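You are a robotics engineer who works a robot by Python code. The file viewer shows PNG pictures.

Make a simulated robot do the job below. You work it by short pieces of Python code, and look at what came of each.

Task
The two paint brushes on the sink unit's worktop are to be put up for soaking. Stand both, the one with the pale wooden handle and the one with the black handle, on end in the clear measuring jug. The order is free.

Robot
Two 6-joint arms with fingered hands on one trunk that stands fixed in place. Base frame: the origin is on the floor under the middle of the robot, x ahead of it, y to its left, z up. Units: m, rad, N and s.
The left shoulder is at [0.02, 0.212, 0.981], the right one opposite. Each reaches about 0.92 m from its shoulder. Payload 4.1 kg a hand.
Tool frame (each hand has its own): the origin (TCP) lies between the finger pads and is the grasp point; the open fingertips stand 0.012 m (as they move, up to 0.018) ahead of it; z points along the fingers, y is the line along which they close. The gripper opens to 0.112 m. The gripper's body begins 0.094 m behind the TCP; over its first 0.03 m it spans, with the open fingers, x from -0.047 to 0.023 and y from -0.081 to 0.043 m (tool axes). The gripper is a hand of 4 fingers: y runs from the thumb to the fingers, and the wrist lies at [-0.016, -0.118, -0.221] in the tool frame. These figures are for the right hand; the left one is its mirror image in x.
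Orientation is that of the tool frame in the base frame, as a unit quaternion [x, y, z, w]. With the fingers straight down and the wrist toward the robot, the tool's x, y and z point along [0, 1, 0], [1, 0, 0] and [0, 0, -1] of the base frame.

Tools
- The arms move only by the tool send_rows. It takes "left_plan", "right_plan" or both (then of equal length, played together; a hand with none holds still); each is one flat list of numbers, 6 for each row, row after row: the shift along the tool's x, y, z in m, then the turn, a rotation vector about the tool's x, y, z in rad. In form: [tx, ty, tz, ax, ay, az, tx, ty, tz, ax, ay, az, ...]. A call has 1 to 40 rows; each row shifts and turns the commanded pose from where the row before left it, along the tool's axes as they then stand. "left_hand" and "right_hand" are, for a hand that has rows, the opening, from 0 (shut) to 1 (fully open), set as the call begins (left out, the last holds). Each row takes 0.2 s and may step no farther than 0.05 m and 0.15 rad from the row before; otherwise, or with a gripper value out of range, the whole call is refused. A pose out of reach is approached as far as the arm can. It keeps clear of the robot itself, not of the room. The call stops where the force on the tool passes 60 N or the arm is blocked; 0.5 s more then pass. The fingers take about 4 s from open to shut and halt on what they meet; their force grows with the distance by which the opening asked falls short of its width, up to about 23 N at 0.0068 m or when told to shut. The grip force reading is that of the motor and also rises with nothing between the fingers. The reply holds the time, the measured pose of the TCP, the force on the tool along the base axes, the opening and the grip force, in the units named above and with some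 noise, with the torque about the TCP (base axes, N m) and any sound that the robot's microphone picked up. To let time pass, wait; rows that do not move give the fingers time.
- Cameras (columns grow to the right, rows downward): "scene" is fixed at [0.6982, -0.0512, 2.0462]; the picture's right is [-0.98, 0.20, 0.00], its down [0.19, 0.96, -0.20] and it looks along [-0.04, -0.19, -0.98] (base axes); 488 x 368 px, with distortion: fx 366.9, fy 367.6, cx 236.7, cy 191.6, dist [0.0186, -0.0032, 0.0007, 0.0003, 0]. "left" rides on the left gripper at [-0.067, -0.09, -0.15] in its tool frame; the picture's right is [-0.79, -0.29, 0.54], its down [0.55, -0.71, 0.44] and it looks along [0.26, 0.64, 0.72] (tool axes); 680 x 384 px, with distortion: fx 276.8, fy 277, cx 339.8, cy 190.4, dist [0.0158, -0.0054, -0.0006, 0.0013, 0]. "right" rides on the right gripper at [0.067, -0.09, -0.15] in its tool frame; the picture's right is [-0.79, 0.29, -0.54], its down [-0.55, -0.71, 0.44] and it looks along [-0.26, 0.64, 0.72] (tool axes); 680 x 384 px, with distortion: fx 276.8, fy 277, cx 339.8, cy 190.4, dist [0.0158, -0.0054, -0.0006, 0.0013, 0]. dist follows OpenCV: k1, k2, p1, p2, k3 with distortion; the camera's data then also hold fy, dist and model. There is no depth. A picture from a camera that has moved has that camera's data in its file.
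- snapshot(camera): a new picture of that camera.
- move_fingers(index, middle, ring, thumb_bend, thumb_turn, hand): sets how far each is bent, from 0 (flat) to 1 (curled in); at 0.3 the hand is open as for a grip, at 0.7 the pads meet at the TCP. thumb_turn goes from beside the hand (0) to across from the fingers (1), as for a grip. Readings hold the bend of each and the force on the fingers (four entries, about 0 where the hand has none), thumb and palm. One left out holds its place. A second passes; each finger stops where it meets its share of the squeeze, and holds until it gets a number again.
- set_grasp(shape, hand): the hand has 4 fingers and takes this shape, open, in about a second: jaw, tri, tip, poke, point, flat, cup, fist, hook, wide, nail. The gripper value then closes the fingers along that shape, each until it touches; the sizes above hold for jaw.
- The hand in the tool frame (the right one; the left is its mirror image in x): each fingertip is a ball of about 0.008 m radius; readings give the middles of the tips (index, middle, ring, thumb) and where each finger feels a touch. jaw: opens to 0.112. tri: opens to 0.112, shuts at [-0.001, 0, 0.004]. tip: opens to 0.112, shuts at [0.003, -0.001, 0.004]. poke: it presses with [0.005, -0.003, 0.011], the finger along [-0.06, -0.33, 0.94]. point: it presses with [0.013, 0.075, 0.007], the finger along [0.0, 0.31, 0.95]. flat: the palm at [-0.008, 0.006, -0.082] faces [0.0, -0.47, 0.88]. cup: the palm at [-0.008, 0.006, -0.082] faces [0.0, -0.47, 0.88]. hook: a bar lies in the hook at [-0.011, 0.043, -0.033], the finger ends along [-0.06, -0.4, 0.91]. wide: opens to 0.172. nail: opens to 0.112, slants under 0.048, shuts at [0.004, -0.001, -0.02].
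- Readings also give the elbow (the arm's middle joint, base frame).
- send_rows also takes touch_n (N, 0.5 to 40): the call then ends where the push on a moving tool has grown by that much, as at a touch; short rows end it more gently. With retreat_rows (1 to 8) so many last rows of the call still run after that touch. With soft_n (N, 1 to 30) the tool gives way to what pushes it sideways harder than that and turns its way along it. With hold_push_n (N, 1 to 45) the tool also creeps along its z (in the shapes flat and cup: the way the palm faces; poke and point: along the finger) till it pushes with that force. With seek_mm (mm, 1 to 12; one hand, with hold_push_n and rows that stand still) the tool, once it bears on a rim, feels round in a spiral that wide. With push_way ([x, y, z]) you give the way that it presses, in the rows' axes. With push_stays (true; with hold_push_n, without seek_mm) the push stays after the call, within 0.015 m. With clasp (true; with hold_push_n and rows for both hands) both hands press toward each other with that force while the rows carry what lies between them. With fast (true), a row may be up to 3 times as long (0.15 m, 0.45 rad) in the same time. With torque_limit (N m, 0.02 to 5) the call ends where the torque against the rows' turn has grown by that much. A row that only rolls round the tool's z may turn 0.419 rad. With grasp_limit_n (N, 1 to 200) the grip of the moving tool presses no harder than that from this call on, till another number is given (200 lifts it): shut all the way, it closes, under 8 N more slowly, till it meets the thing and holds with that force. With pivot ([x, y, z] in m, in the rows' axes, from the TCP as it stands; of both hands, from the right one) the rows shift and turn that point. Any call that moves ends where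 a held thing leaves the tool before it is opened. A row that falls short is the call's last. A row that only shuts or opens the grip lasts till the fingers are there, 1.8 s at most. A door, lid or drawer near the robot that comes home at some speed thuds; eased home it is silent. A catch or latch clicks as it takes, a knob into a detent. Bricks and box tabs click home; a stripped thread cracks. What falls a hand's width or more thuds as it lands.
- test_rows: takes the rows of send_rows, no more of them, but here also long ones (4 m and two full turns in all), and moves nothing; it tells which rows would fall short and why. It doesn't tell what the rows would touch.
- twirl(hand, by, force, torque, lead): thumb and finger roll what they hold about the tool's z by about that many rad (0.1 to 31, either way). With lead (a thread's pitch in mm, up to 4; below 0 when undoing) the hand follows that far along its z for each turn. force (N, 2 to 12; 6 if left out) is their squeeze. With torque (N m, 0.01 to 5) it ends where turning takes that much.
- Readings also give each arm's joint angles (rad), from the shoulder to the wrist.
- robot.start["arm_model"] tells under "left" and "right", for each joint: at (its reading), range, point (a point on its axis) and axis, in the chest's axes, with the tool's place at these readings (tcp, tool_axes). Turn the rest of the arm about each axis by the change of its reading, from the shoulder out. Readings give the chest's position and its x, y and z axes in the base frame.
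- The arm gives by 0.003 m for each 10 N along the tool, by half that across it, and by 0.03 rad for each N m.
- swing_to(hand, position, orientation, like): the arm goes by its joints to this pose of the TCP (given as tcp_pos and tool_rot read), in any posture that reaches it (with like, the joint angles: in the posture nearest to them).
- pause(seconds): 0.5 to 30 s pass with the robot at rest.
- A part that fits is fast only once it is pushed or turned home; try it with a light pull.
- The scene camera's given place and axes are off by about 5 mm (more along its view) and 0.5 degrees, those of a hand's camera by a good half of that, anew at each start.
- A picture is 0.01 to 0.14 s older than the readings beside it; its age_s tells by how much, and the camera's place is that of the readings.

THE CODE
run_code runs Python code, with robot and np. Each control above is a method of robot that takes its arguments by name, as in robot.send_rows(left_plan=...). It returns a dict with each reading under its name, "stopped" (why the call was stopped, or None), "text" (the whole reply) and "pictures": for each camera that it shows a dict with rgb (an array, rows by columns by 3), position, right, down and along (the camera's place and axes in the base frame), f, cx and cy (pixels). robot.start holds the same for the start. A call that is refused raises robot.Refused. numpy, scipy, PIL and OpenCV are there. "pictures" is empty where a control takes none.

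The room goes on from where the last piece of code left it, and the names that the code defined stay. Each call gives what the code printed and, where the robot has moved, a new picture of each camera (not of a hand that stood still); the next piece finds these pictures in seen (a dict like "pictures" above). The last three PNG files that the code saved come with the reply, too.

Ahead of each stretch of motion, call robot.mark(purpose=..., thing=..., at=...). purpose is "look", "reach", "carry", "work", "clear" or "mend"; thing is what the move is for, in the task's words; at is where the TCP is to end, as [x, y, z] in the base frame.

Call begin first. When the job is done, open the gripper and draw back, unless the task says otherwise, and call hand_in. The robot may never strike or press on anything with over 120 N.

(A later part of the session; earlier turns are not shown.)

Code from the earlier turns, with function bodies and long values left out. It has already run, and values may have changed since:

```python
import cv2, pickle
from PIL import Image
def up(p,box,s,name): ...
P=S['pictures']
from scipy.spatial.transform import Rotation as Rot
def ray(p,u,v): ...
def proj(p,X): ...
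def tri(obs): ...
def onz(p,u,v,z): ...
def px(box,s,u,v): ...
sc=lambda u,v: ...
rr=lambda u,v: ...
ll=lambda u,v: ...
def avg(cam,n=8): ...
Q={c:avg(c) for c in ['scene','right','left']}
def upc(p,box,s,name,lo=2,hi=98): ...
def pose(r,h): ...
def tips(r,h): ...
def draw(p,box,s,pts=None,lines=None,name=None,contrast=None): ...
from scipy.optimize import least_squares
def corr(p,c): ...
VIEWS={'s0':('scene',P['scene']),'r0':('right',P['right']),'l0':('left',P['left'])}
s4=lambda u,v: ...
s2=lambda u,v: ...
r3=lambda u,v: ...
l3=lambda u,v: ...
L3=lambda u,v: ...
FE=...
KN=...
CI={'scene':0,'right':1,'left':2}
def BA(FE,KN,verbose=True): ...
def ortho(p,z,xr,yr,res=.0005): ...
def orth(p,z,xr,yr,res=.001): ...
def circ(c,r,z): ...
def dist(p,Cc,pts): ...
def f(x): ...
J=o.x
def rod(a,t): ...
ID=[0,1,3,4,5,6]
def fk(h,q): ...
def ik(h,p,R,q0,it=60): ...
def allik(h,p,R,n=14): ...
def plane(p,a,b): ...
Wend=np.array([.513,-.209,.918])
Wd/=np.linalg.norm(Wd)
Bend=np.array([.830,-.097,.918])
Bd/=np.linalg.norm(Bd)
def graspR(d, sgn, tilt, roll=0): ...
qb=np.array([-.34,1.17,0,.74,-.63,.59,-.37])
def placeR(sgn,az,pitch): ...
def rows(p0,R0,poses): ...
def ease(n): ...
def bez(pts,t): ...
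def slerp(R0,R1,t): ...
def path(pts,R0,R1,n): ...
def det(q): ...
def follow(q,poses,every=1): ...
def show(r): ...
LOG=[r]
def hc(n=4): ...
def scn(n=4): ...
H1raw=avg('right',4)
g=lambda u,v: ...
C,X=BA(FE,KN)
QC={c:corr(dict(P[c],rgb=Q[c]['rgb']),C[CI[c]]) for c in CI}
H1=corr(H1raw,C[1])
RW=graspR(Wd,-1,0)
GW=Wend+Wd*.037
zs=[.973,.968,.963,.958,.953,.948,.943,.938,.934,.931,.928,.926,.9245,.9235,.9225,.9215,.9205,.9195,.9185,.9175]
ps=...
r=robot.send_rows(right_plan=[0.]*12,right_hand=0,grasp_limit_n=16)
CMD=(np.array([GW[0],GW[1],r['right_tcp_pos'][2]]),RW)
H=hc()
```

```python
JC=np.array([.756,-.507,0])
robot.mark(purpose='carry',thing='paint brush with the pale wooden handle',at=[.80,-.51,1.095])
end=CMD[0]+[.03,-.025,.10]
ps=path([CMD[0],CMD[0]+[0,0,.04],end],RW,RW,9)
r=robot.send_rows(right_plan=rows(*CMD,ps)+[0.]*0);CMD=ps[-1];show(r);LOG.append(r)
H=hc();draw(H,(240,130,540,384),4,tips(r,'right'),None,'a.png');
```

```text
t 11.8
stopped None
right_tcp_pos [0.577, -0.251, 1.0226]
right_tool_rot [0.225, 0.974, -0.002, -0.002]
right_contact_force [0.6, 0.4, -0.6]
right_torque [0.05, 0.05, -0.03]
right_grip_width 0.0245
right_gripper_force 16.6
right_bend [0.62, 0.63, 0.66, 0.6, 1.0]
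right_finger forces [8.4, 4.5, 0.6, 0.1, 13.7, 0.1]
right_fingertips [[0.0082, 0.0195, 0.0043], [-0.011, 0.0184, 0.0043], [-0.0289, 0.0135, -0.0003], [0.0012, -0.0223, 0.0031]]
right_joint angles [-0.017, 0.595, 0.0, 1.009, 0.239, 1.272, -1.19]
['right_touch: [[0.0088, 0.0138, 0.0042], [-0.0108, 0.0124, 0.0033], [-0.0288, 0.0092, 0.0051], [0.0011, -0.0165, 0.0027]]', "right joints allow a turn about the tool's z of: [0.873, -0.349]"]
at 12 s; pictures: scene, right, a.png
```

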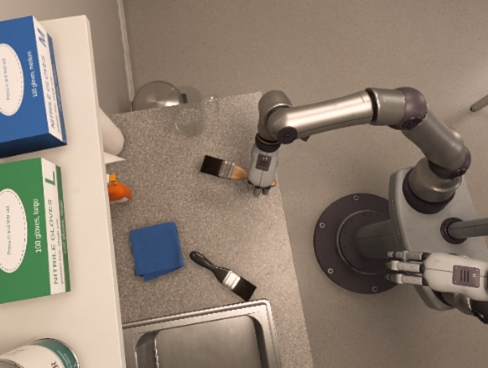

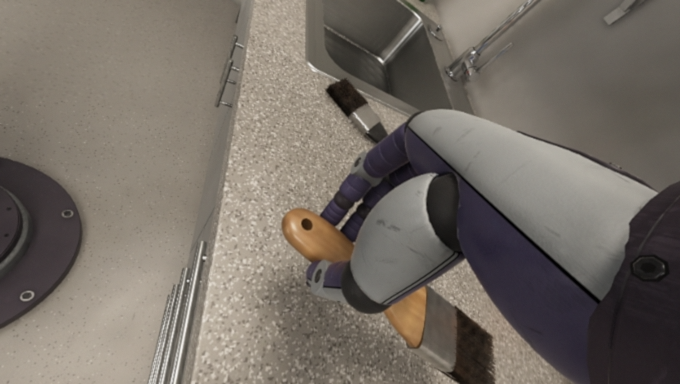

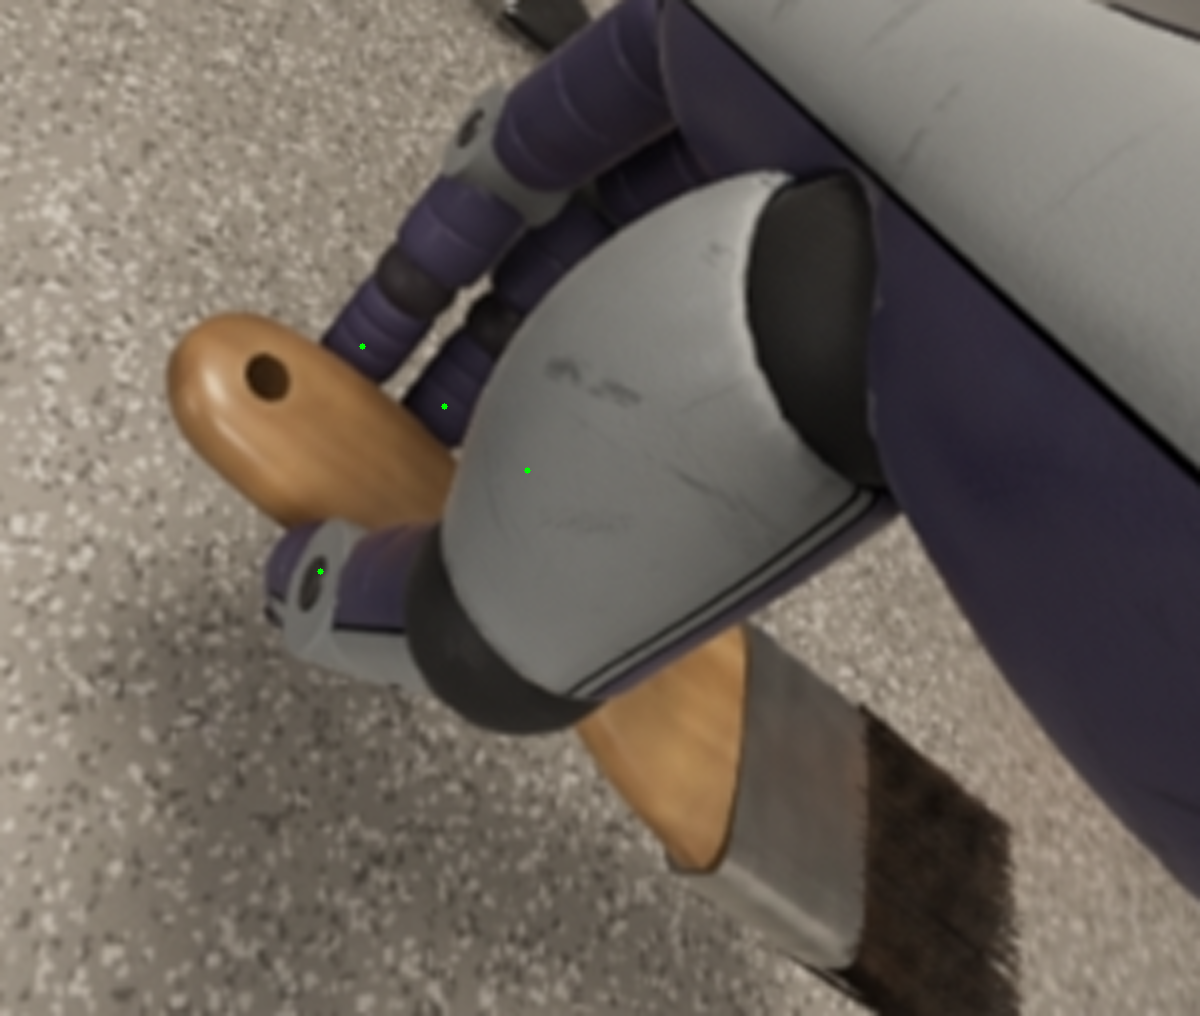

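```python
SC=scn();pT,RT=pose(r,'right')
g=lambda u,v:px((240,130),4,u,v)
# brush model: a along the brush from handle end, b across, c up ; features taken from the picture before the lift
Hprev=dict(H);pp,Rp=pose(LOG[-2],'right')
for k in ['right','down','along']:Hprev[k]=Rp@RT.T@H[k]
Hprev['position']=pp+Rp@RT.T@(H['position']-pT)
f0=[((260,379),.924),((772,617),.927),((752,862),.927),((906,703),.927),((905,955),.927),((1074,832),.924)]
f1=[(267,376),(742,625),(722,857),(863,706),(858,945),(1008,828)]
M=np.array([Rp.T@(onz(Hprev,*g(*uv),z)-pp) for uv,z in f0]);print(M)
def f(x):
    Y=(M-[0,0,.004])@Rot.from_rotvec(x[:3]).as_matrix().T+[0,0,.004]+x[3:]
    return np.concatenate([(proj(H,pT+Y@RT.T)-np.array([g(*a) for a in f1])).ravel(),x[3:]/.001])
o=least_squares(f,np.zeros(6));print(np.degrees(o.x[:3]),o.x[3:],o.fun)
def brush_lines(pT,RT,Rb,ob,L=.222):
    prof=[(0,.004),(.004,.010),(.012,.0135),(.025,.015),(.045,.013),(.07,.009),(.085,.010),(.10,.016),(.12,.0225),(.13,.0235),(.165,.0235),(L,.025)]
    pl=[(a,b,0) for a,b in prof]+[(a,-b,0) for a,b in prof[::-1]];pl.append(pl[0])
    ends=[[(a,w,.009),(a,-w,.009),(a,-w,-.009),(a,w,-.009),(a,w,.009)] for a,w in [(L,.025),(.13,.0235),(.165,.0235)]]
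    return [pT+(np.array(l)@Rb.T+ob)@RT.T for l in [pl]+ends]
mid=(M[3]+M[4])/2;a=mid-M[0];a[2]=0;a/=np.linalg.norm(a);Rb0=np.stack([a,np.cross([0,0,-1],a),[0,0,-1]],1)
ob0=M[0]-a*.0145;ob0[2]=.004
dR=Rot.from_rotvec(o.x[:3]).as_matrix();Rb=dR@Rb0;ob=dR@(ob0-[0,0,.004])+[0,0,.004]+o.x[3:]
print(Rb,ob,'tip',ob+Rb[:,0]*.222)
draw(H,(240,130,540,384),3,None,brush_lines(pT,RT,Rb,ob),'a.png');draw(SC,(185,135,295,205),8,None,brush_lines(pT,RT,Rb,ob),'b.png')
def brushW(az,lean,side=0):
    u=np.array([np.cos(az),np.sin(az),0]);a=-(np.array([0,0,1.])*np.cos(lean)+u*np.sin(lean));c=-(u*np.cos(lean)-np.array([0,0,1.])*np.sin(lean))
    return rod(u,side)@np.stack([a,np.cross(c,a),c],1)
def tool_for(tip,Bw,Rb,ob,L=.222):
    R=Bw@Rb.T;return np.array(tip)-R@(ob+Rb[:,0]*L),R
qn=np.array(r['right_joint angles'])
for az in [-15,-8,0]:
    u=np.array([np.cos(np.radians(az)),np.sin(np.radians(az)),0])
    pa,Ra=tool_for(JC+[0,0,1.085],brushW(np.radians(az),0),Rb,ob)
    qa,e=ik('right',pa,Ra,[.1,.63,0,.75,1.5,-.6,-.3]);print(az,pa,Ra[:,2],qa,e,det(qa))
    pb,Rb_=tool_for(JC+u*.018+[0,0,.916],brushW(np.radians(az),np.radians(12)),Rb,ob)
    qb_,e=ik('right',pb,Rb_,qa);print('   ',pb,qb_,e,det(qb_))
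    if az==-8:
        for t in np.linspace(0,1,11):
            q=qn+(qa-qn)*t;a,B,pts,_=fk('right',q);print('     %.1f'%t,a,'tip',a+B@(ob+Rb[:,0]*.222),'det %.3f'%det(q))
```

```text
[[ 0.024 -0.001 -0.001]
 [-0.088  0.014 -0.004]
 [-0.088 -0.031 -0.004]
 [-0.127  0.014 -0.004]
 [-0.126 -0.031 -0.004]
 [-0.184  0.013 -0.001]]
[ 0.433  4.582 -0.36 ] [0. 0. 0.] [-0.009  0.096  0.402 -1.115  0.107  0.534 -0.15  -0.288 -0.019  0.607 -0.266  0.056  0.07   0.232  0.298]
[[-0.996 -0.041 -0.08 ]
 [-0.041  0.999  0.008]
 [ 0.079  0.011 -0.997]] [ 0.039 -0.001  0.001] tip [-0.182 -0.01   0.019]
-15 [ 0.751 -0.508  1.268] [ 0.96  -0.269 -0.079] [ 0.025  0.717  0.     0.577  1.496 -0.842 -0.459] 1.8013712738012859e-06 -0.022484170345195672
    [ 0.806 -0.522  1.096] [ 0.129  0.986  0.     0.419  1.617 -0.815 -0.569] 9.621127520794284e-07 -0.018677605205007813
-8 [ 0.751 -0.508  1.268] [ 0.986 -0.15  -0.079] [ 0.072  0.641  0.     0.694  1.526 -0.685 -0.446] 1.0417490717488325e-05 -0.021782746593263496
    [ 0.807 -0.516  1.096] [ 0.157  0.899  0.     0.585  1.594 -0.672 -0.522] 4.439433386711776e-05 -0.021335705441193977
     0.0 [ 0.577 -0.251  1.023] tip [ 0.737 -0.339  1.004] det 0.039
     0.1 [ 0.629 -0.232  1.049] tip [ 0.771 -0.347  1.034] det 0.036
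     0.2 [ 0.678 -0.225  1.085] tip [ 0.797 -0.363  1.063] det 0.032
     0.3 [ 0.721 -0.231  1.127] tip [ 0.813 -0.385  1.089] det 0.027
     0.4 [ 0.755 -0.251  1.17 ] tip [ 0.821 -0.41   1.109] det 0.021
     0.5 [ 0.78  -0.283  1.211] tip [ 0.822 -0.437  1.121] det 0.013
     0.6 [ 0.794 -0.324  1.245] tip [ 0.816 -0.462  1.126] det 0.006
     0.7 [ 0.797 -0.372  1.269] tip [ 0.805 -0.483  1.124] det -0.002
     0.8 [ 0.79  -0.421  1.281] tip [ 0.791 -0.499  1.115] det -0.010
     0.9 [ 0.775 -0.468  1.281] tip [ 0.774 -0.507  1.102] det -0.016
     1.0 [ 0.751 -0.508  1.268] tip [ 0.756 -0.507  1.085] det -0.022
0 [ 0.752 -0.509  1.268] [ 0.997 -0.011 -0.079] [ 0.141  0.585  0.     0.762  1.622 -0.489 -0.512] 1.6909000244445642e-07 -0.017250293814196946
    [ 0.808 -0.509  1.096] [ 0.199  0.835  0.     0.693  1.609 -0.499 -0.537] 1.6526220235763492e-05 -0.018756337336512628
at 12 s; pictures: a.png, b.png
```

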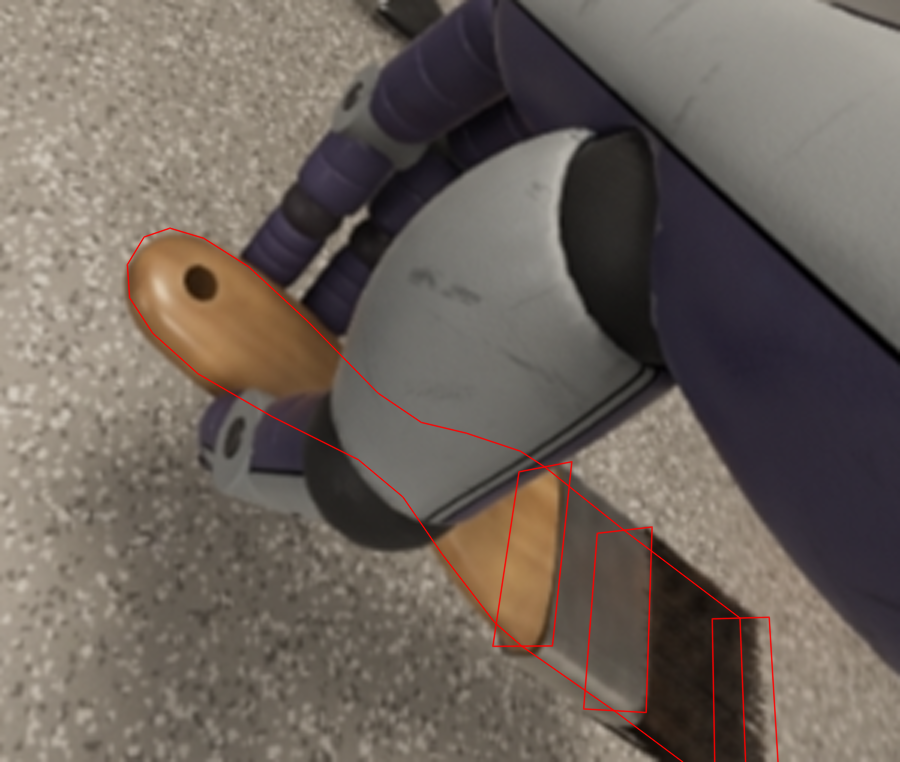

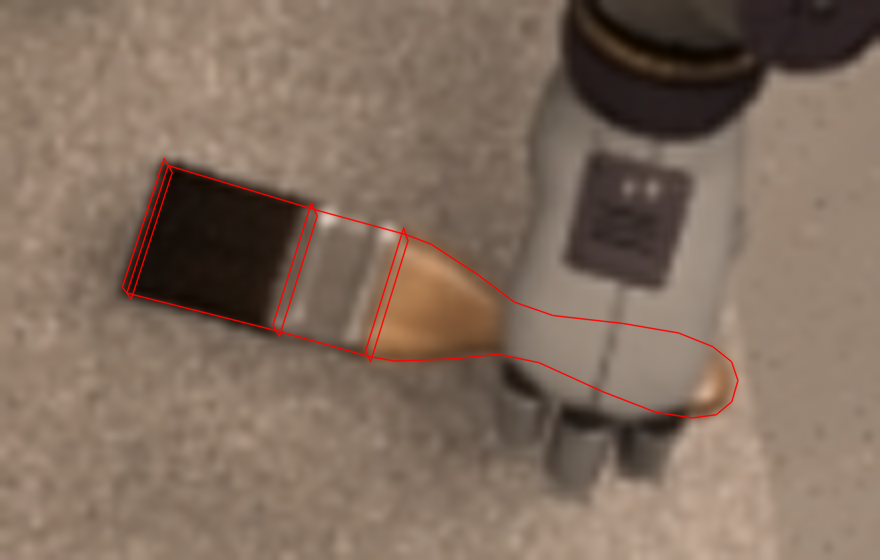

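```python
azW=np.radians(-8);uW=np.array([np.cos(azW),np.sin(azW),0])
pa,Ra=tool_for(JC+[.005,.003,1.097],brushW(azW,np.radians(-1)),Rb,ob)
qa,e=ik('right',pa,Ra,[.1,.63,0,.75,1.5,-.6,-.3]);print(qa,e)
r=robot.swing_to(hand='right',position=pa.tolist(),orientation=Rot.from_matrix(Ra).as_quat().tolist(),like=qa.tolist());CMD=(pa,Ra);show(r);LOG.append(r)
H2raw=avg('right',4);H=corr(H2raw,C[1]);SC=scn();pT,RT=pose(r,'right')
JL=[circ(J,J[2],J[3]),circ(J,J[4],.91)]
draw(H,(240,130,680,384),3,None,brush_lines(pT,RT,Rb,ob)+JL,'a.png');draw(SC,(135,10,275,150),7,None,brush_lines(pT,RT,Rb,ob)+JL,'b.png');
```

```text
[ 0.062  0.651  0.     0.65   1.544 -0.688 -0.472] 2.8088221131671554e-05
Traceback (most recent call last):
  File "code16", line 5, in <module>
    r=robot.swing_to(hand='right',position=pa.tolist(),orientation=Rot.from_matrix(Ra).as_quat().tolist(),like=qa.tolist());CMD=(pa,Ra);show(r);LOG.append(r)
Refused: it found no way there; nothing moved
at 12 s; pictures: scene
```

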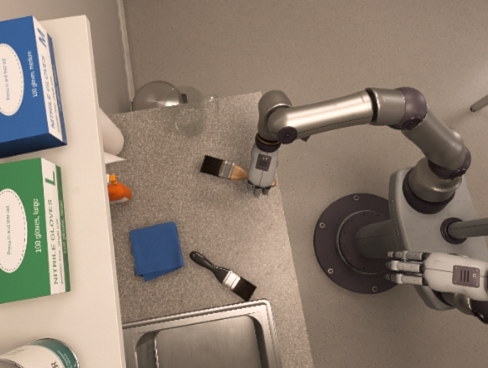

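```python
def jpath(q0,q1,n,P0,P1,ts=None):
    a0,B0,_,_=fk('right',q0);a1,B1,_,_=fk('right',q1);out=[]
    for t in (ease(n) if ts is None else ts):
        a,B,_,_=fk('right',q0+(q1-q0)*t)
        dp=(P0[0]-a0)*(1-t)+(P1[0]-a1)*t
        dr=Rot.from_matrix(P0[1]@B0.T).as_rotvec()*(1-t)+Rot.from_matrix(P1[1]@B1.T).as_rotvec()*t
        out.append((a+dp,(Rot.from_rotvec(dr)*Rot.from_matrix(B)).as_matrix()))
    return out
ps=jpath(qn,qa,30,CMD,(pa,Ra))
print(robot.test_rows(right_plan=rows(*CMD,ps))['text'])
follow(qn,ps,2)
def rawrows(p0,R0,poses):
    out=[]
    for p,R in poses:
        out+=list(R0.T@(p-p0))+list(Rot.from_matrix(R0.T@R).as_rotvec());p0,R0=p,R
    return [float(x) for x in out]
print(robot.test_rows(right_plan=rawrows(*CMD,[(pa,Ra)]))['text'])
```

```text
every row is in reach
right fingertips at the last pose, as now bent (base frame): [[0.756, -0.525, 1.289], [0.755, -0.524, 1.27], [0.751, -0.52, 1.251], [0.761, -0.484, 1.28]]
0 [ 0.584 -0.247  1.026] [-0.015  0.592  1.013  0.263  1.239 -1.187] e 0.0000 det 0.0391
2 [ 0.605 -0.238  1.036] [-0.012  0.595  0.998  0.315  1.162 -1.159] e 0.0000 det 0.0380
4 [ 0.633 -0.23   1.052] [-0.007  0.598  0.978  0.385  1.059 -1.121] e 0.0000 det 0.0362
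6 [ 0.666 -0.224  1.076] [-0.002  0.602  0.954  0.471  0.933 -1.075] e 0.0000 det 0.0336
8 [ 0.7   -0.224  1.107] [ 0.004  0.607  0.926  0.569  0.789 -1.023] e 0.0000 det 0.0299
10 [ 0.733 -0.233  1.143] [ 0.01   0.612  0.896  0.676  0.631 -0.966] e 0.0000 det 0.0252
12 [ 0.761 -0.252  1.182] [ 0.017  0.617  0.864  0.79   0.465 -0.906] e 0.0000 det 0.0196
14 [ 0.782 -0.281  1.219] [ 0.025  0.622  0.832  0.908  0.293 -0.845] e 0.0000 det 0.0132
16 [ 0.794 -0.317  1.251] [ 0.033  0.627  0.799  1.032  0.123 -0.791] e 0.0000 det 0.0065
18 [ 0.799 -0.357  1.274] [ 0.09   0.633  0.746  1.59   0.011 -1.167] e 0.0001 det 0.0003
20 [ 0.796 -0.397  1.289] [ 0.041  0.637  0.742  1.21  -0.208 -0.634] e 0.0001 det -0.0062
22 [ 0.788 -0.433  1.294] [ 0.048  0.641  0.714  1.317 -0.352 -0.59 ] e 0.0000 det -0.0113
24 [ 0.777 -0.463  1.293] [ 0.054  0.645  0.69   1.404 -0.479 -0.546] e 0.0000 det -0.0153
26 [ 0.766 -0.485  1.288] [ 0.058  0.648  0.67   1.474 -0.583 -0.51 ] e 0.0000 det -0.0182
28 [ 0.757 -0.5    1.283] [ 0.061  0.651  0.655  1.526 -0.661 -0.482] e 0.0000 det -0.0201
29 [ 0.753 -0.505  1.28 ] [ 0.062  0.652  0.65   1.544 -0.688 -0.472] e 0.0000 det -0.0207
right hand would fall short: row 1 (row 1: joint 4 at its end (1 is at the shoulder); short by 0.087 m and 0.628 rad; another posture of the arm reaches the last pose)
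right fingertips at the last pose, as now bent (base frame): [[0.756, -0.525, 1.289], [0.755, -0.524, 1.27], [0.75, -0.52, 1.251], [0.761, -0.484, 1.28]]
at 12 s; pictures: scene
```

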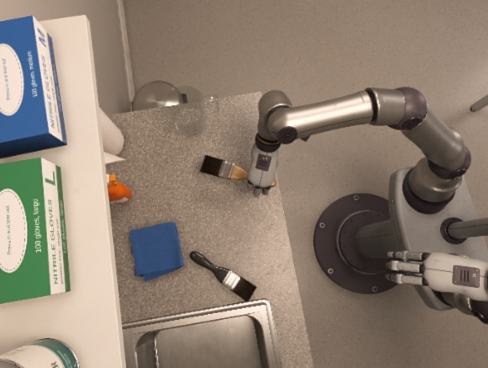

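```python
r=robot.send_rows(right_plan=rows(*CMD,ps),grasp_limit_n=20);CMD=ps[-1];show(r);LOG.append(r)
H2raw=avg('right',4);H=corr(H2raw,C[1]);SC=scn();pT,RT=pose(r,'right')
JL=[circ(J,J[2],J[3]),circ(J,J[4],.91)]
draw(H,(240,130,680,384),3,None,brush_lines(pT,RT,Rb,ob)+JL,'a.png');draw(SC,(135,10,275,150),7,None,brush_lines(pT,RT,Rb,ob)+JL,'b.png');
```

```text
t 18.1
stopped None
right_tcp_pos [0.7547, -0.5062, 1.2789]
right_tool_rot [0.727, -0.039, 0.682, 0.068]
right_contact_force [0.2, 0.7, -0.6]
right_torque [0.02, 0.03, -0.03]
right_grip_width 0.024
right_gripper_force 19.9
right_bend [0.62, 0.63, 0.66, 0.6, 1.0]
right_finger forces [10.6, 7.3, 1.5, 0.0, 18.5, 0.0]
right_fingertips [[0.0083, 0.0191, 0.0038], [-0.011, 0.0184, 0.0043], [-0.0289, 0.0135, -0.0003], [-0.0003, -0.022, 0.0021]]
right_joint angles [0.063, 0.656, 0.0, 0.642, 1.541, -0.688, -0.475]
['right_touch: [[0.0083, 0.0147, 0.0041], [-0.0101, 0.0124, 0.0041], [-0.0292, 0.0088, 0.0047], [0.0013, -0.0161, 0.0028]]', "right joints allow a turn about the tool's z of: [0.349, -2.443]"]
at 18 s; pictures: scene, right, a.png, b.png
```

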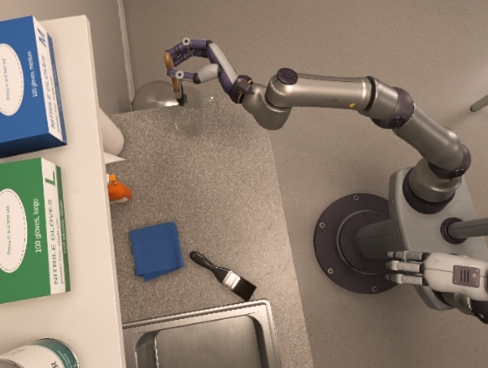

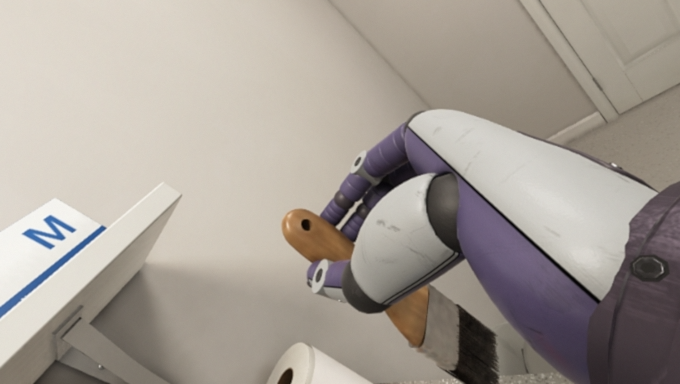

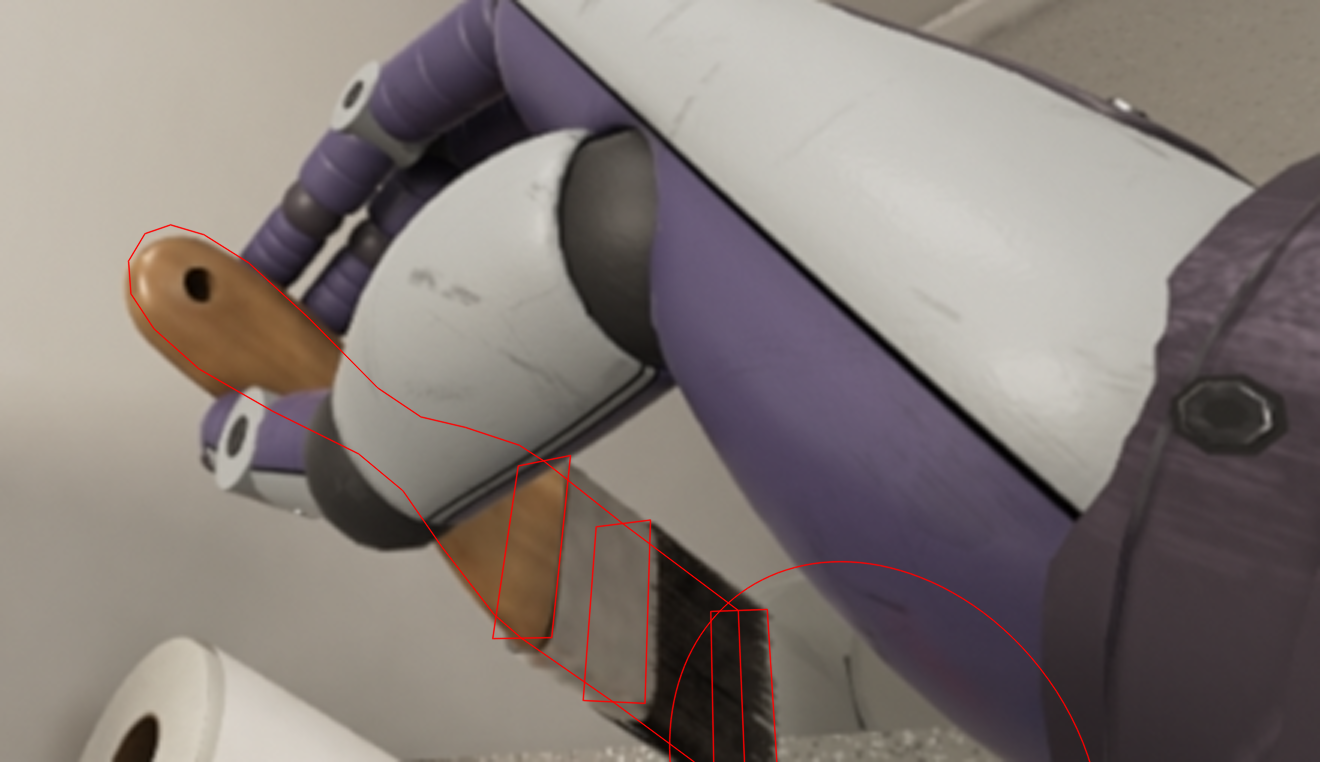

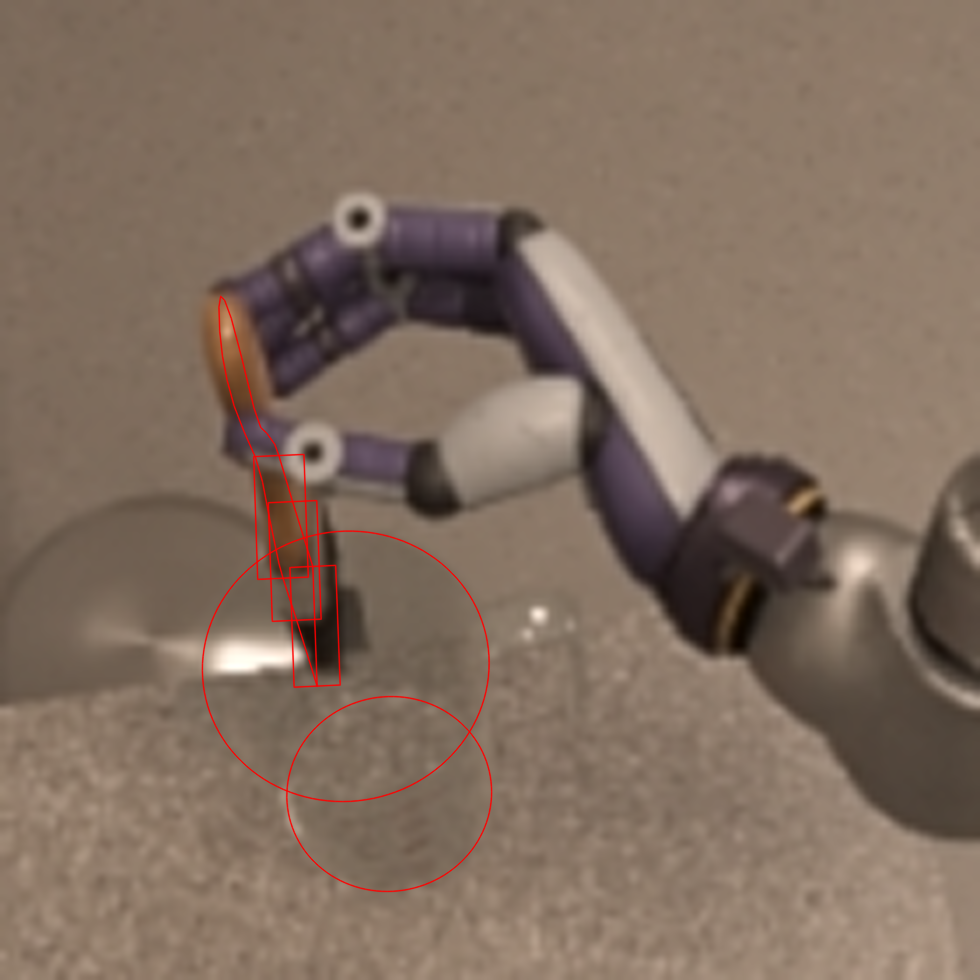

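```python
ob=ob+[0,0,0]
tip0=CMD[0]+CMD[1]@(ob+Rb[:,0]*.222)
tipE=JC+uW*.018+[0,.001,.930]
ps=[tool_for(tip0+(tipE-tip0)*t,brushW(azW,np.radians(-1+11.5*t)),Rb,ob) for t in ease(13)]
ps2=[(ps[-1][0]-[0,0,d],ps[-1][1]) for d in [.004,.007,.010,.012,.0135,.015,.0165,.018,.0195,.021,.0225,.024]]
print(robot.test_rows(right_plan=rows(*CMD,ps+ps2))['text'])
r=robot.send_rows(right_plan=rows(*CMD,ps));CMD=ps[-1];print(r['stopped'],r['right_contact_force'],r['right_tcp_pos'])
if r['stopped'] is None and np.linalg.norm(r['right_contact_force'])<3:
    r=robot.send_rows(right_plan=rows(*CMD,ps2),touch_n=2.)
    CMD=(np.array([*ps2[-1][0][:2],r['right_tcp_pos'][2]]),ps2[-1][1]) if r['stopped'] else ps2[-1]
show(r);LOG.append(r)
H=hc();SC=scn();pT,RT=pose(r,'right');print('tip',pT+RT@(ob+Rb[:,0]*.222))
draw(H,(240,130,680,384),3,None,brush_lines(pT,RT,Rb,ob)+JL,'a.png');draw(SC,(145,60,255,150),9,None,brush_lines(pT,RT,Rb,ob)+JL,'b.png');
LC=corr(avg('left',4),C[2]);draw(LC,(400,0,520,60),9,None,brush_lines(pT,RT,Rb,ob)+JL,'c.png');
```

```text
every row is in reach
right fingertips at the last pose, as now bent (base frame): [[0.807, -0.534, 1.095], [0.802, -0.533, 1.077], [0.794, -0.529, 1.059], [0.81, -0.493, 1.086]]
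None [0.5, 0.9, -1.3] [0.804, -0.5145, 1.1107]
t 23.1
stopped stopped in row 7 (right hand): the force on the tool changed by as much as was asked; the commanded pose now lies on the row's line, as far along as the tool got
right_tcp_pos [0.8041, -0.5153, 1.0985]
right_tool_rot [0.792, -0.042, 0.607, 0.059]
right_contact_force [-0.3, -0.8, 1.4]
right_torque [-0.05, -0.04, 0.03]
right_grip_width 0.0243
right_gripper_force 20.3
right_bend [0.62, 0.63, 0.65, 0.6, 1.0]
right_finger forces [10.2, 6.7, 1.2, 0.0, 18.0, 0.1]
right_fingertips [[0.0079, 0.0205, 0.0035], [-0.011, 0.0184, 0.0043], [-0.0302, 0.015, 0.0001], [0.0016, -0.0222, 0.0026]]
right_joint angles [0.15, 0.878, 0.0, 0.646, 1.51, -0.67, -0.417]
['right_touch: [[0.0083, 0.0142, 0.0048], [-0.0103, 0.0126, 0.0036], [-0.0295, 0.0104, 0.0035], [0.001, -0.0159, 0.0035]]', "right joints allow a turn about the tool's z of: [0.524, -2.443]", "stopped in row 7 (right hand): the force on the tool changed by as much as was asked; the commanded pose now lies on the row's line, as far along as the tool got"]
tip [ 0.776 -0.509  0.917]
at 23 s; pictures: scene, right, a.png, b.png, c.png
```

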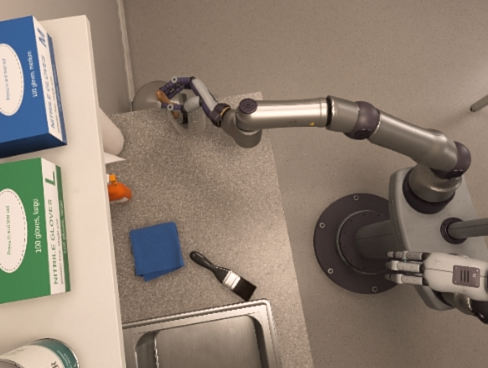

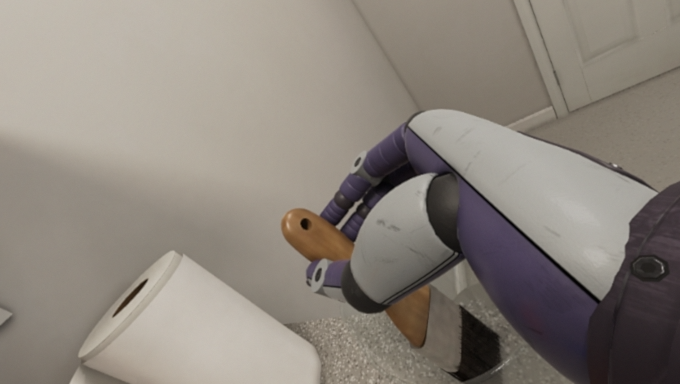

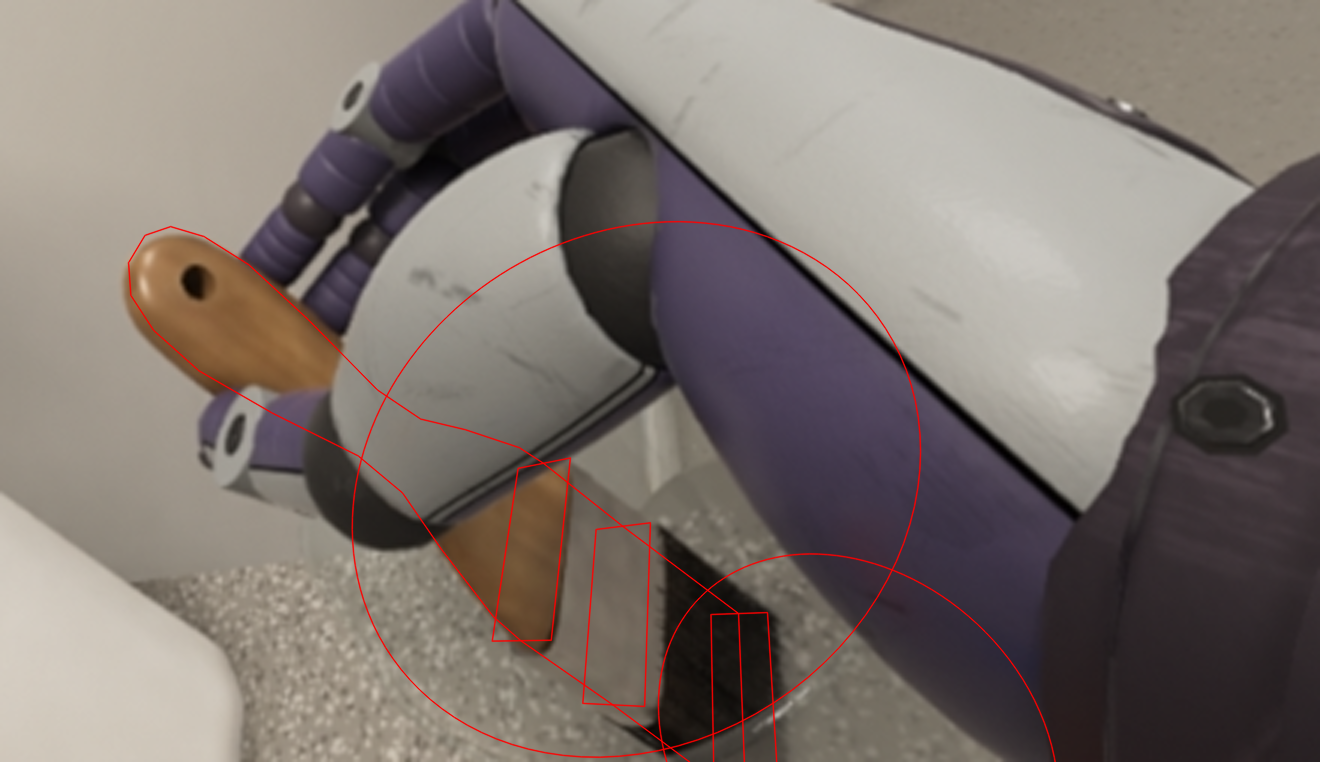

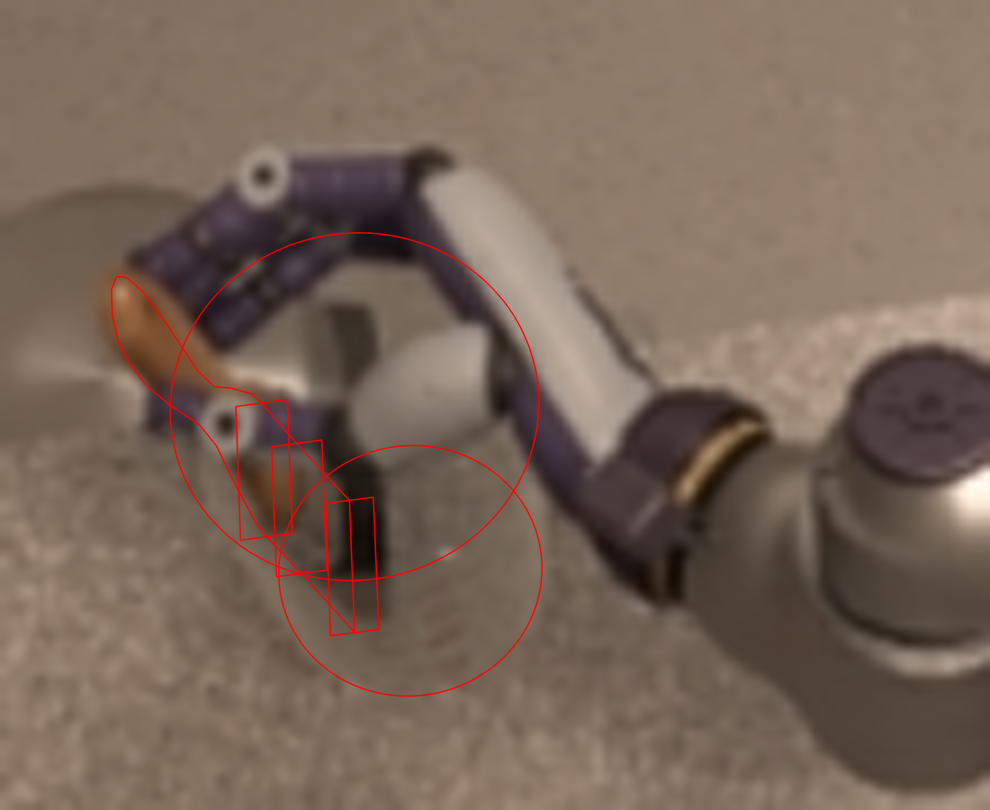

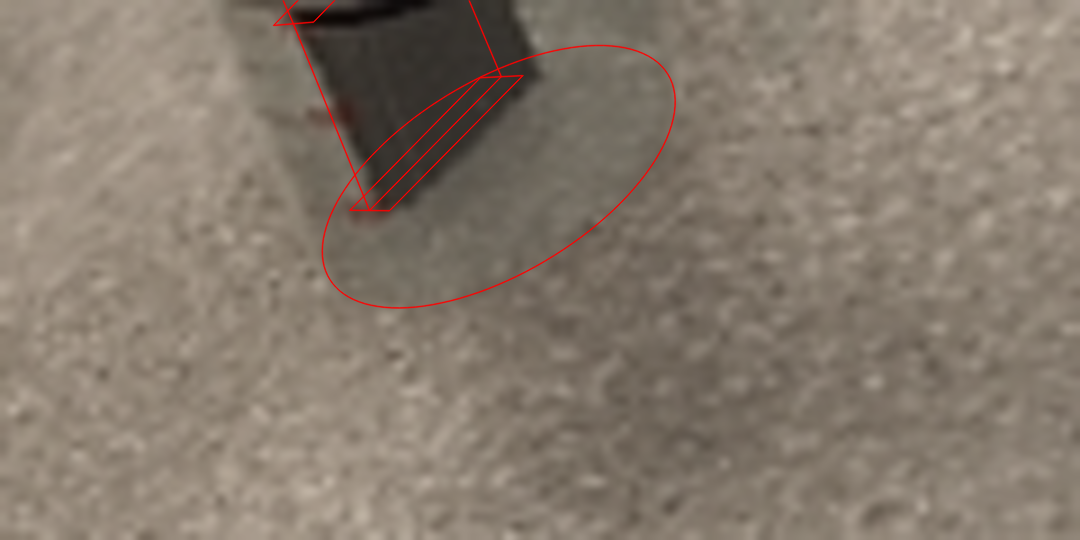

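```python
robot.mark(purpose='clear',thing='paint brush with the pale wooden handle',at=(CMD[0]+[-.06,.01,.06]).tolist())
r=robot.send_rows(right_plan=[0.]*6,right_hand=.38);show(r);LOG.append(r)
for s in [.05,.055,.06,.065]:
  for yaw in [-10,-5,0,5]:
    out=[]
    for tilt in [-5,-8,-11,-14]:
        for roll in range(0,25):
            R=rod([0,0,1],np.radians(yaw))@graspR(Bd,1,np.radians(tilt),np.radians(roll))
            q,e=ik('right',Bend+Bd*s+[0,0,.003]-R[:,2]*.004,R,qb,30)
            if e<5e-4 and q[3]>.4: out.append((tilt,roll,round(float(q[3]),2)));break
    print(s,yaw,out)
H=hc();SC=scn()
draw(SC,(145,60,255,150),9,None,JL,'b.png');
```

```text
t 24.4
stopped None
right_tcp_pos [0.804, -0.5153, 1.0982]
right_tool_rot [0.792, -0.042, 0.606, 0.058]
right_contact_force [-0.2, -0.4, 0.1]
right_torque [-0.01, -0.01, 0.03]
right_grip_width 0.0413
right_gripper_force 0.1
right_bend [0.55, 0.55, 0.55, 0.55, 1.0]
right_finger forces [0.0, 0.0, 0.1, 0.0, 0.1, 0.0]
right_fingertips [[0.0086, 0.0287, 0.0044], [-0.0109, 0.0286, 0.0042], [-0.0312, 0.0286, 0.0017], [0.0004, -0.0303, 0.0038]]
right_joint angles [0.15, 0.878, 0.0, 0.646, 1.511, -0.67, -0.417]
['right_mean force: [0.05, -0.06, 0.32]', "right joints allow a turn about the tool's z of: [0.524, -2.443]"]
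0.05 -10 [(-5, 12, 0.44), (-8, 10, 0.44), (-11, 8, 0.44), (-14, 7, 0.54)]
0.05 -5 [(-5, 15, 0.43), (-8, 13, 0.48), (-11, 10, 0.45), (-14, 8, 0.49)]
0.05 0 [(-5, 19, 0.41), (-8, 16, 0.44), (-11, 13, 0.46), (-14, 10, 0.46)]
0.05 5 [(-8, 21, 0.44), (-11, 17, 0.45), (-14, 13, 0.45)]
0.055 -10 [(-5, 11, 0.44), (-8, 9, 0.43), (-11, 7, 0.41), (-14, 6, 0.52)]
0.055 -5 [(-5, 14, 0.45), (-8, 11, 0.4), (-11, 9, 0.44), (-14, 7, 0.48)]
0.055 0 [(-5, 18, 0.44), (-8, 15, 0.46), (-11, 12, 0.47), (-14, 9, 0.47)]
0.055 5 [(-5, 24, 0.44), (-8, 19, 0.42), (-11, 15, 0.42), (-14, 12, 0.47)]
0.06 -10 [(-5, 10, 0.43), (-8, 8, 0.42), (-11, 7, 0.52), (-14, 5, 0.5)]
0.06 -5 [(-5, 13, 0.45), (-8, 10, 0.41), (-11, 8, 0.44), (-14, 6, 0.47)]
0.06 0 [(-5, 17, 0.46), (-8, 13, 0.41), (-11, 10, 0.4), (-14, 8, 0.47)]
0.06 5 [(-5, 22, 0.43), (-8, 18, 0.45), (-11, 14, 0.45), (-14, 10, 0.42)]
0.065 -10 [(-5, 9, 0.42), (-8, 7, 0.4), (-11, 6, 0.51), (-14, 4, 0.48)]
0.065 -5 [(-5, 12, 0.46), (-8, 9, 0.4), (-11, 7, 0.43), (-14, 5, 0.45)]
0.065 0 [(-5, 15, 0.42), (-8, 12, 0.43), (-11, 9, 0.41), (-14, 7, 0.48)]
0.065 5 [(-5, 20, 0.42), (-8, 16, 0.42), (-11, 13, 0.47), (-14, 9, 0.43)]
at 24 s; pictures: scene, right, b.png
```

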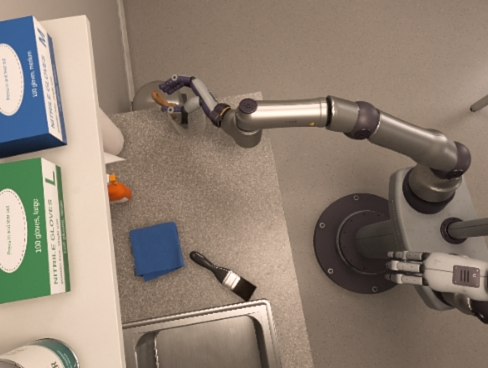

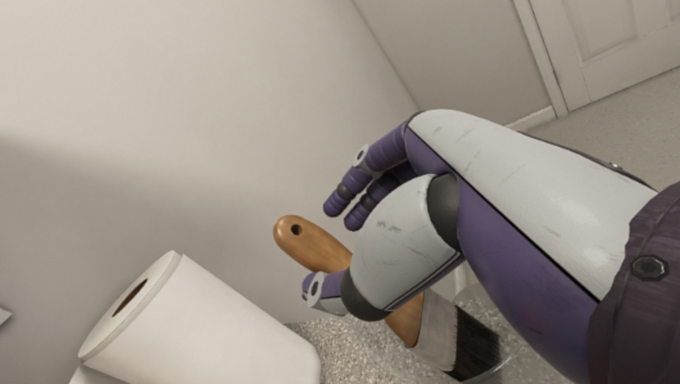

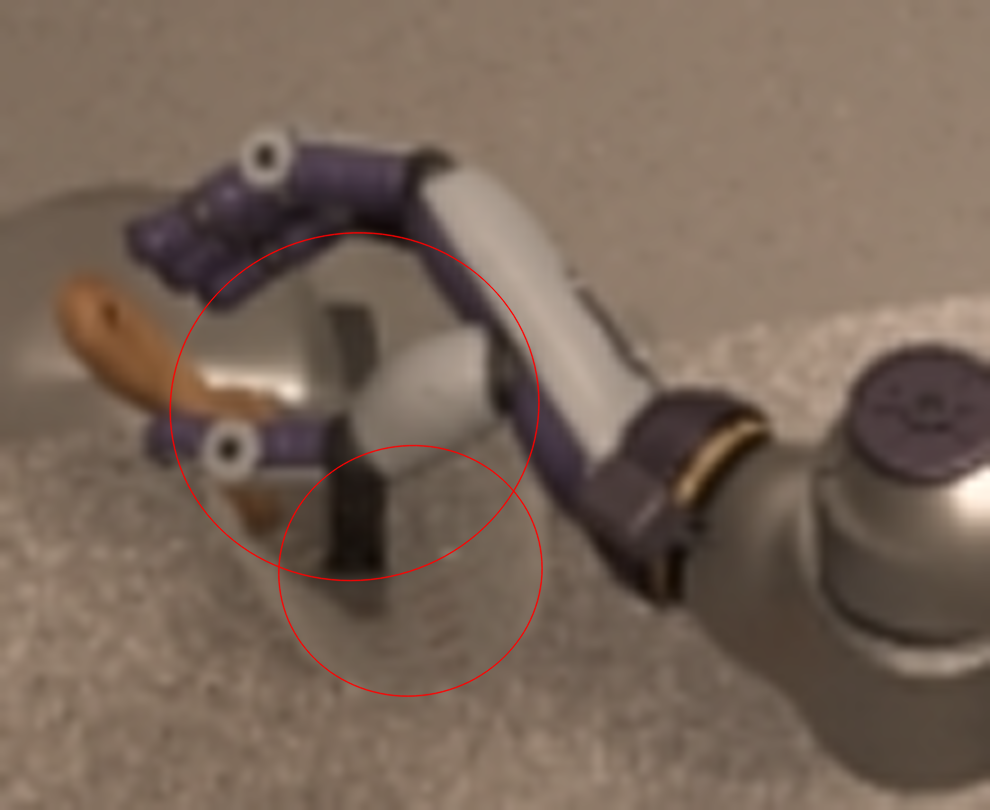

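```python
Image.fromarray(np.hstack([ortho(p,.919,(.63,.87),(-.12,.09),.0003) for p in [QC['right'],dict(QC['scene'])]])).save('a.png')
qn=np.array(r['right_joint angles'])
def bgrasp(s,yaw,tilt,roll,dz=0):
    R=rod([0,0,1],np.radians(yaw))@graspR(Bd,1,np.radians(tilt),np.radians(roll))
    return Bend+Bd*s+[0,0,.003+dz]-R[:,2]*.004,R
GB,RB=bgrasp(.058,-8,-9,10)
print(GB,RB)
for x in allik('right',GB,RB,25):print(x,det(x))
qg,_=ik('right',GB,RB,qb)
for dz in [.01,.02,.03,.05]: print(dz,ik('right',GB+[0,0,dz],RB,qg))
for tp in [np.array(r['right_fingertips']),np.array([[.0078,.016,.004],[-.011,.018,.0043],[-.029,.015,0],[0,-.017,.003]])]:
    w=GB+tp@RB.T;print(np.stack([(w-Bend)@Bd,(w-Bend)@np.cross([0,0,-1],Bd),w[:,2]-.91],1))
Bw0=np.stack([Bd,np.cross([0,0,1],Bd),[0,0,1]],1);Rb2=RB.T@Bw0;ob2=RB.T@(Bend+[0,0,.001]-GB)
for az in [-20,-30,-40,-50]:
    a=np.radians(az);u=np.array([np.cos(a),np.sin(a),0]);q=np.array([.32,.55,0,1.13,-1.44,-.44,-.51])
    for tip,lean in [(JC-u*.015+[0,0,1.09],-3),(JC-u*.019+[0,0,.917],-10)]:
        p,R=tool_for(tip,brushW(a,np.radians(lean)),Rb2,ob2);q,e=ik('right',p,R,q)
        print(az,p,R[:,2],q[ID],'e %.4f det %.3f'%(e,det(q)),'cam',p+R@[.067,-.09,-.15],'j5',fk('right',q)[2][4],'j6',fk('right',q)[2][5],'elb',fk('right',q)[2][2])
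print('handle glint',tri([(QC['scene'],)+px((145,70),10,668,278),(QC['right'],)+px((285,60),9,573,620)]))
```

```text
[ 0.788 -0.056  0.925] [[-0.583  0.779  0.231]
 [ 0.798  0.603 -0.019]
 [-0.154  0.174 -0.973]]
[-0.282  1.176  0.     0.564 -0.141  0.69  -0.474] 0.012609200634239462
0.01 (array([-0.287,  1.184,  0.   ,  0.513, -0.139,  0.733, -0.476]), np.float64(5.943711430068292e-06))
0.02 (array([-0.292,  1.198,  0.   ,  0.448, -0.137,  0.785, -0.479]), np.float64(8.122837252936653e-05))
0.03 (array([-0.297,  1.239,  0.   ,  0.319, -0.131,  0.872, -0.487]), np.float64(2.234958263822016e-05))
0.05 (array([-0.308,  1.086,  0.   ,  0.614, -0.15 ,  0.729, -0.454]), np.float64(0.005358309655661066))
[[ 0.062  0.029  0.014]
 [ 0.043  0.026  0.017]
 [ 0.024  0.022  0.023]
 [ 0.063 -0.03   0.006]]
[[ 0.063  0.017  0.013]
 [ 0.045  0.016  0.016]
 [ 0.028  0.009  0.022]
 [ 0.061 -0.017  0.009]]
-20 [ 0.728 -0.497  1.253] [ 0.955 -0.19   0.229] [ 0.483  0.63   1.098 -1.365 -1.036 -0.59 ] e 0.0000 det -0.032 cam [ 0.587 -0.551  1.142] j5 [ 0.493 -0.572  1.203] j6 [ 0.554 -0.542  1.221] elb [ 0.24  -0.416  1.204]
-20 [ 0.706 -0.489  1.077] [ 0.922 -0.178  0.345] [ 0.575  0.762  1.48  -1.174 -1.358 -1.192] e 0.0000 det -0.050 cam [ 0.578 -0.548  0.953] j5 [ 0.478 -0.567  1.003] j6 [ 0.536 -0.535  1.027] elb [ 0.258 -0.44   1.157]
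-30 [ 0.73  -0.493  1.253] [ 0.907 -0.353  0.229] [ 0.384  0.527  1.318 -1.105 -0.854 -0.892] e 0.0000 det -0.034 cam [ 0.582 -0.521  1.142] j5 [ 0.486 -0.526  1.203] j6 [ 0.551 -0.506  1.221] elb [ 0.223 -0.393  1.238]
-30 [ 0.71  -0.481  1.077] [ 0.877 -0.335  0.345] [ 0.483  0.705  1.639 -0.925 -1.283 -1.416] e 0.0000 det -0.050 cam [ 0.574 -0.517  0.953] j5 [ 0.472 -0.518  1.003] j6 [ 0.534 -0.497  1.027] elb [ 0.258 -0.418  1.182]
-40 [ 0.733 -0.489  1.253] [ 0.832 -0.505  0.229] [ 0.266  0.482  1.409 -0.758 -0.702 -1.234] e 0.0000 det -0.031 cam [ 0.582 -0.491  1.142] j5 [ 0.487 -0.479  1.203] j6 [ 0.554 -0.471  1.221] elb [ 0.218 -0.37   1.256]
-40 [ 0.715 -0.473  1.077] [ 0.805 -0.482  0.345] [ 0.376  0.685  1.713 -0.65  -1.239 -1.623] e 0.0001 det -0.049 cam [ 0.575 -0.485  0.953] j5 [ 0.474 -0.468  1.003] j6 [ 0.539 -0.458  1.027] elb [ 0.265 -0.394  1.197]
-50 [ 0.737 -0.485  1.253] [ 0.732 -0.642  0.229] [ 0.149  0.483  1.388 -0.331 -0.596 -1.643] e 0.0000 det -0.027 cam [ 0.587 -0.461  1.142] j5 [ 0.496 -0.432  1.203] j6 [ 0.563 -0.436  1.221] elb [ 0.223 -0.348  1.264]
-50 [ 0.721 -0.467  1.077] [ 0.709 -0.615  0.345] [ 0.267  0.697  1.712 -0.369 -1.216 -1.816] e 0.0001 det -0.049 cam [ 0.581 -0.454  0.953] j5 [ 0.485 -0.42   1.003] j6 [ 0.551 -0.422  1.027] elb [ 0.277 -0.368  1.203]
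handle glint (array([ 0.675, -0.52 ,  1.037]), [[0.0, 0.2], [0.3, 0.1]])
at 24 s; pictures: a.png
```

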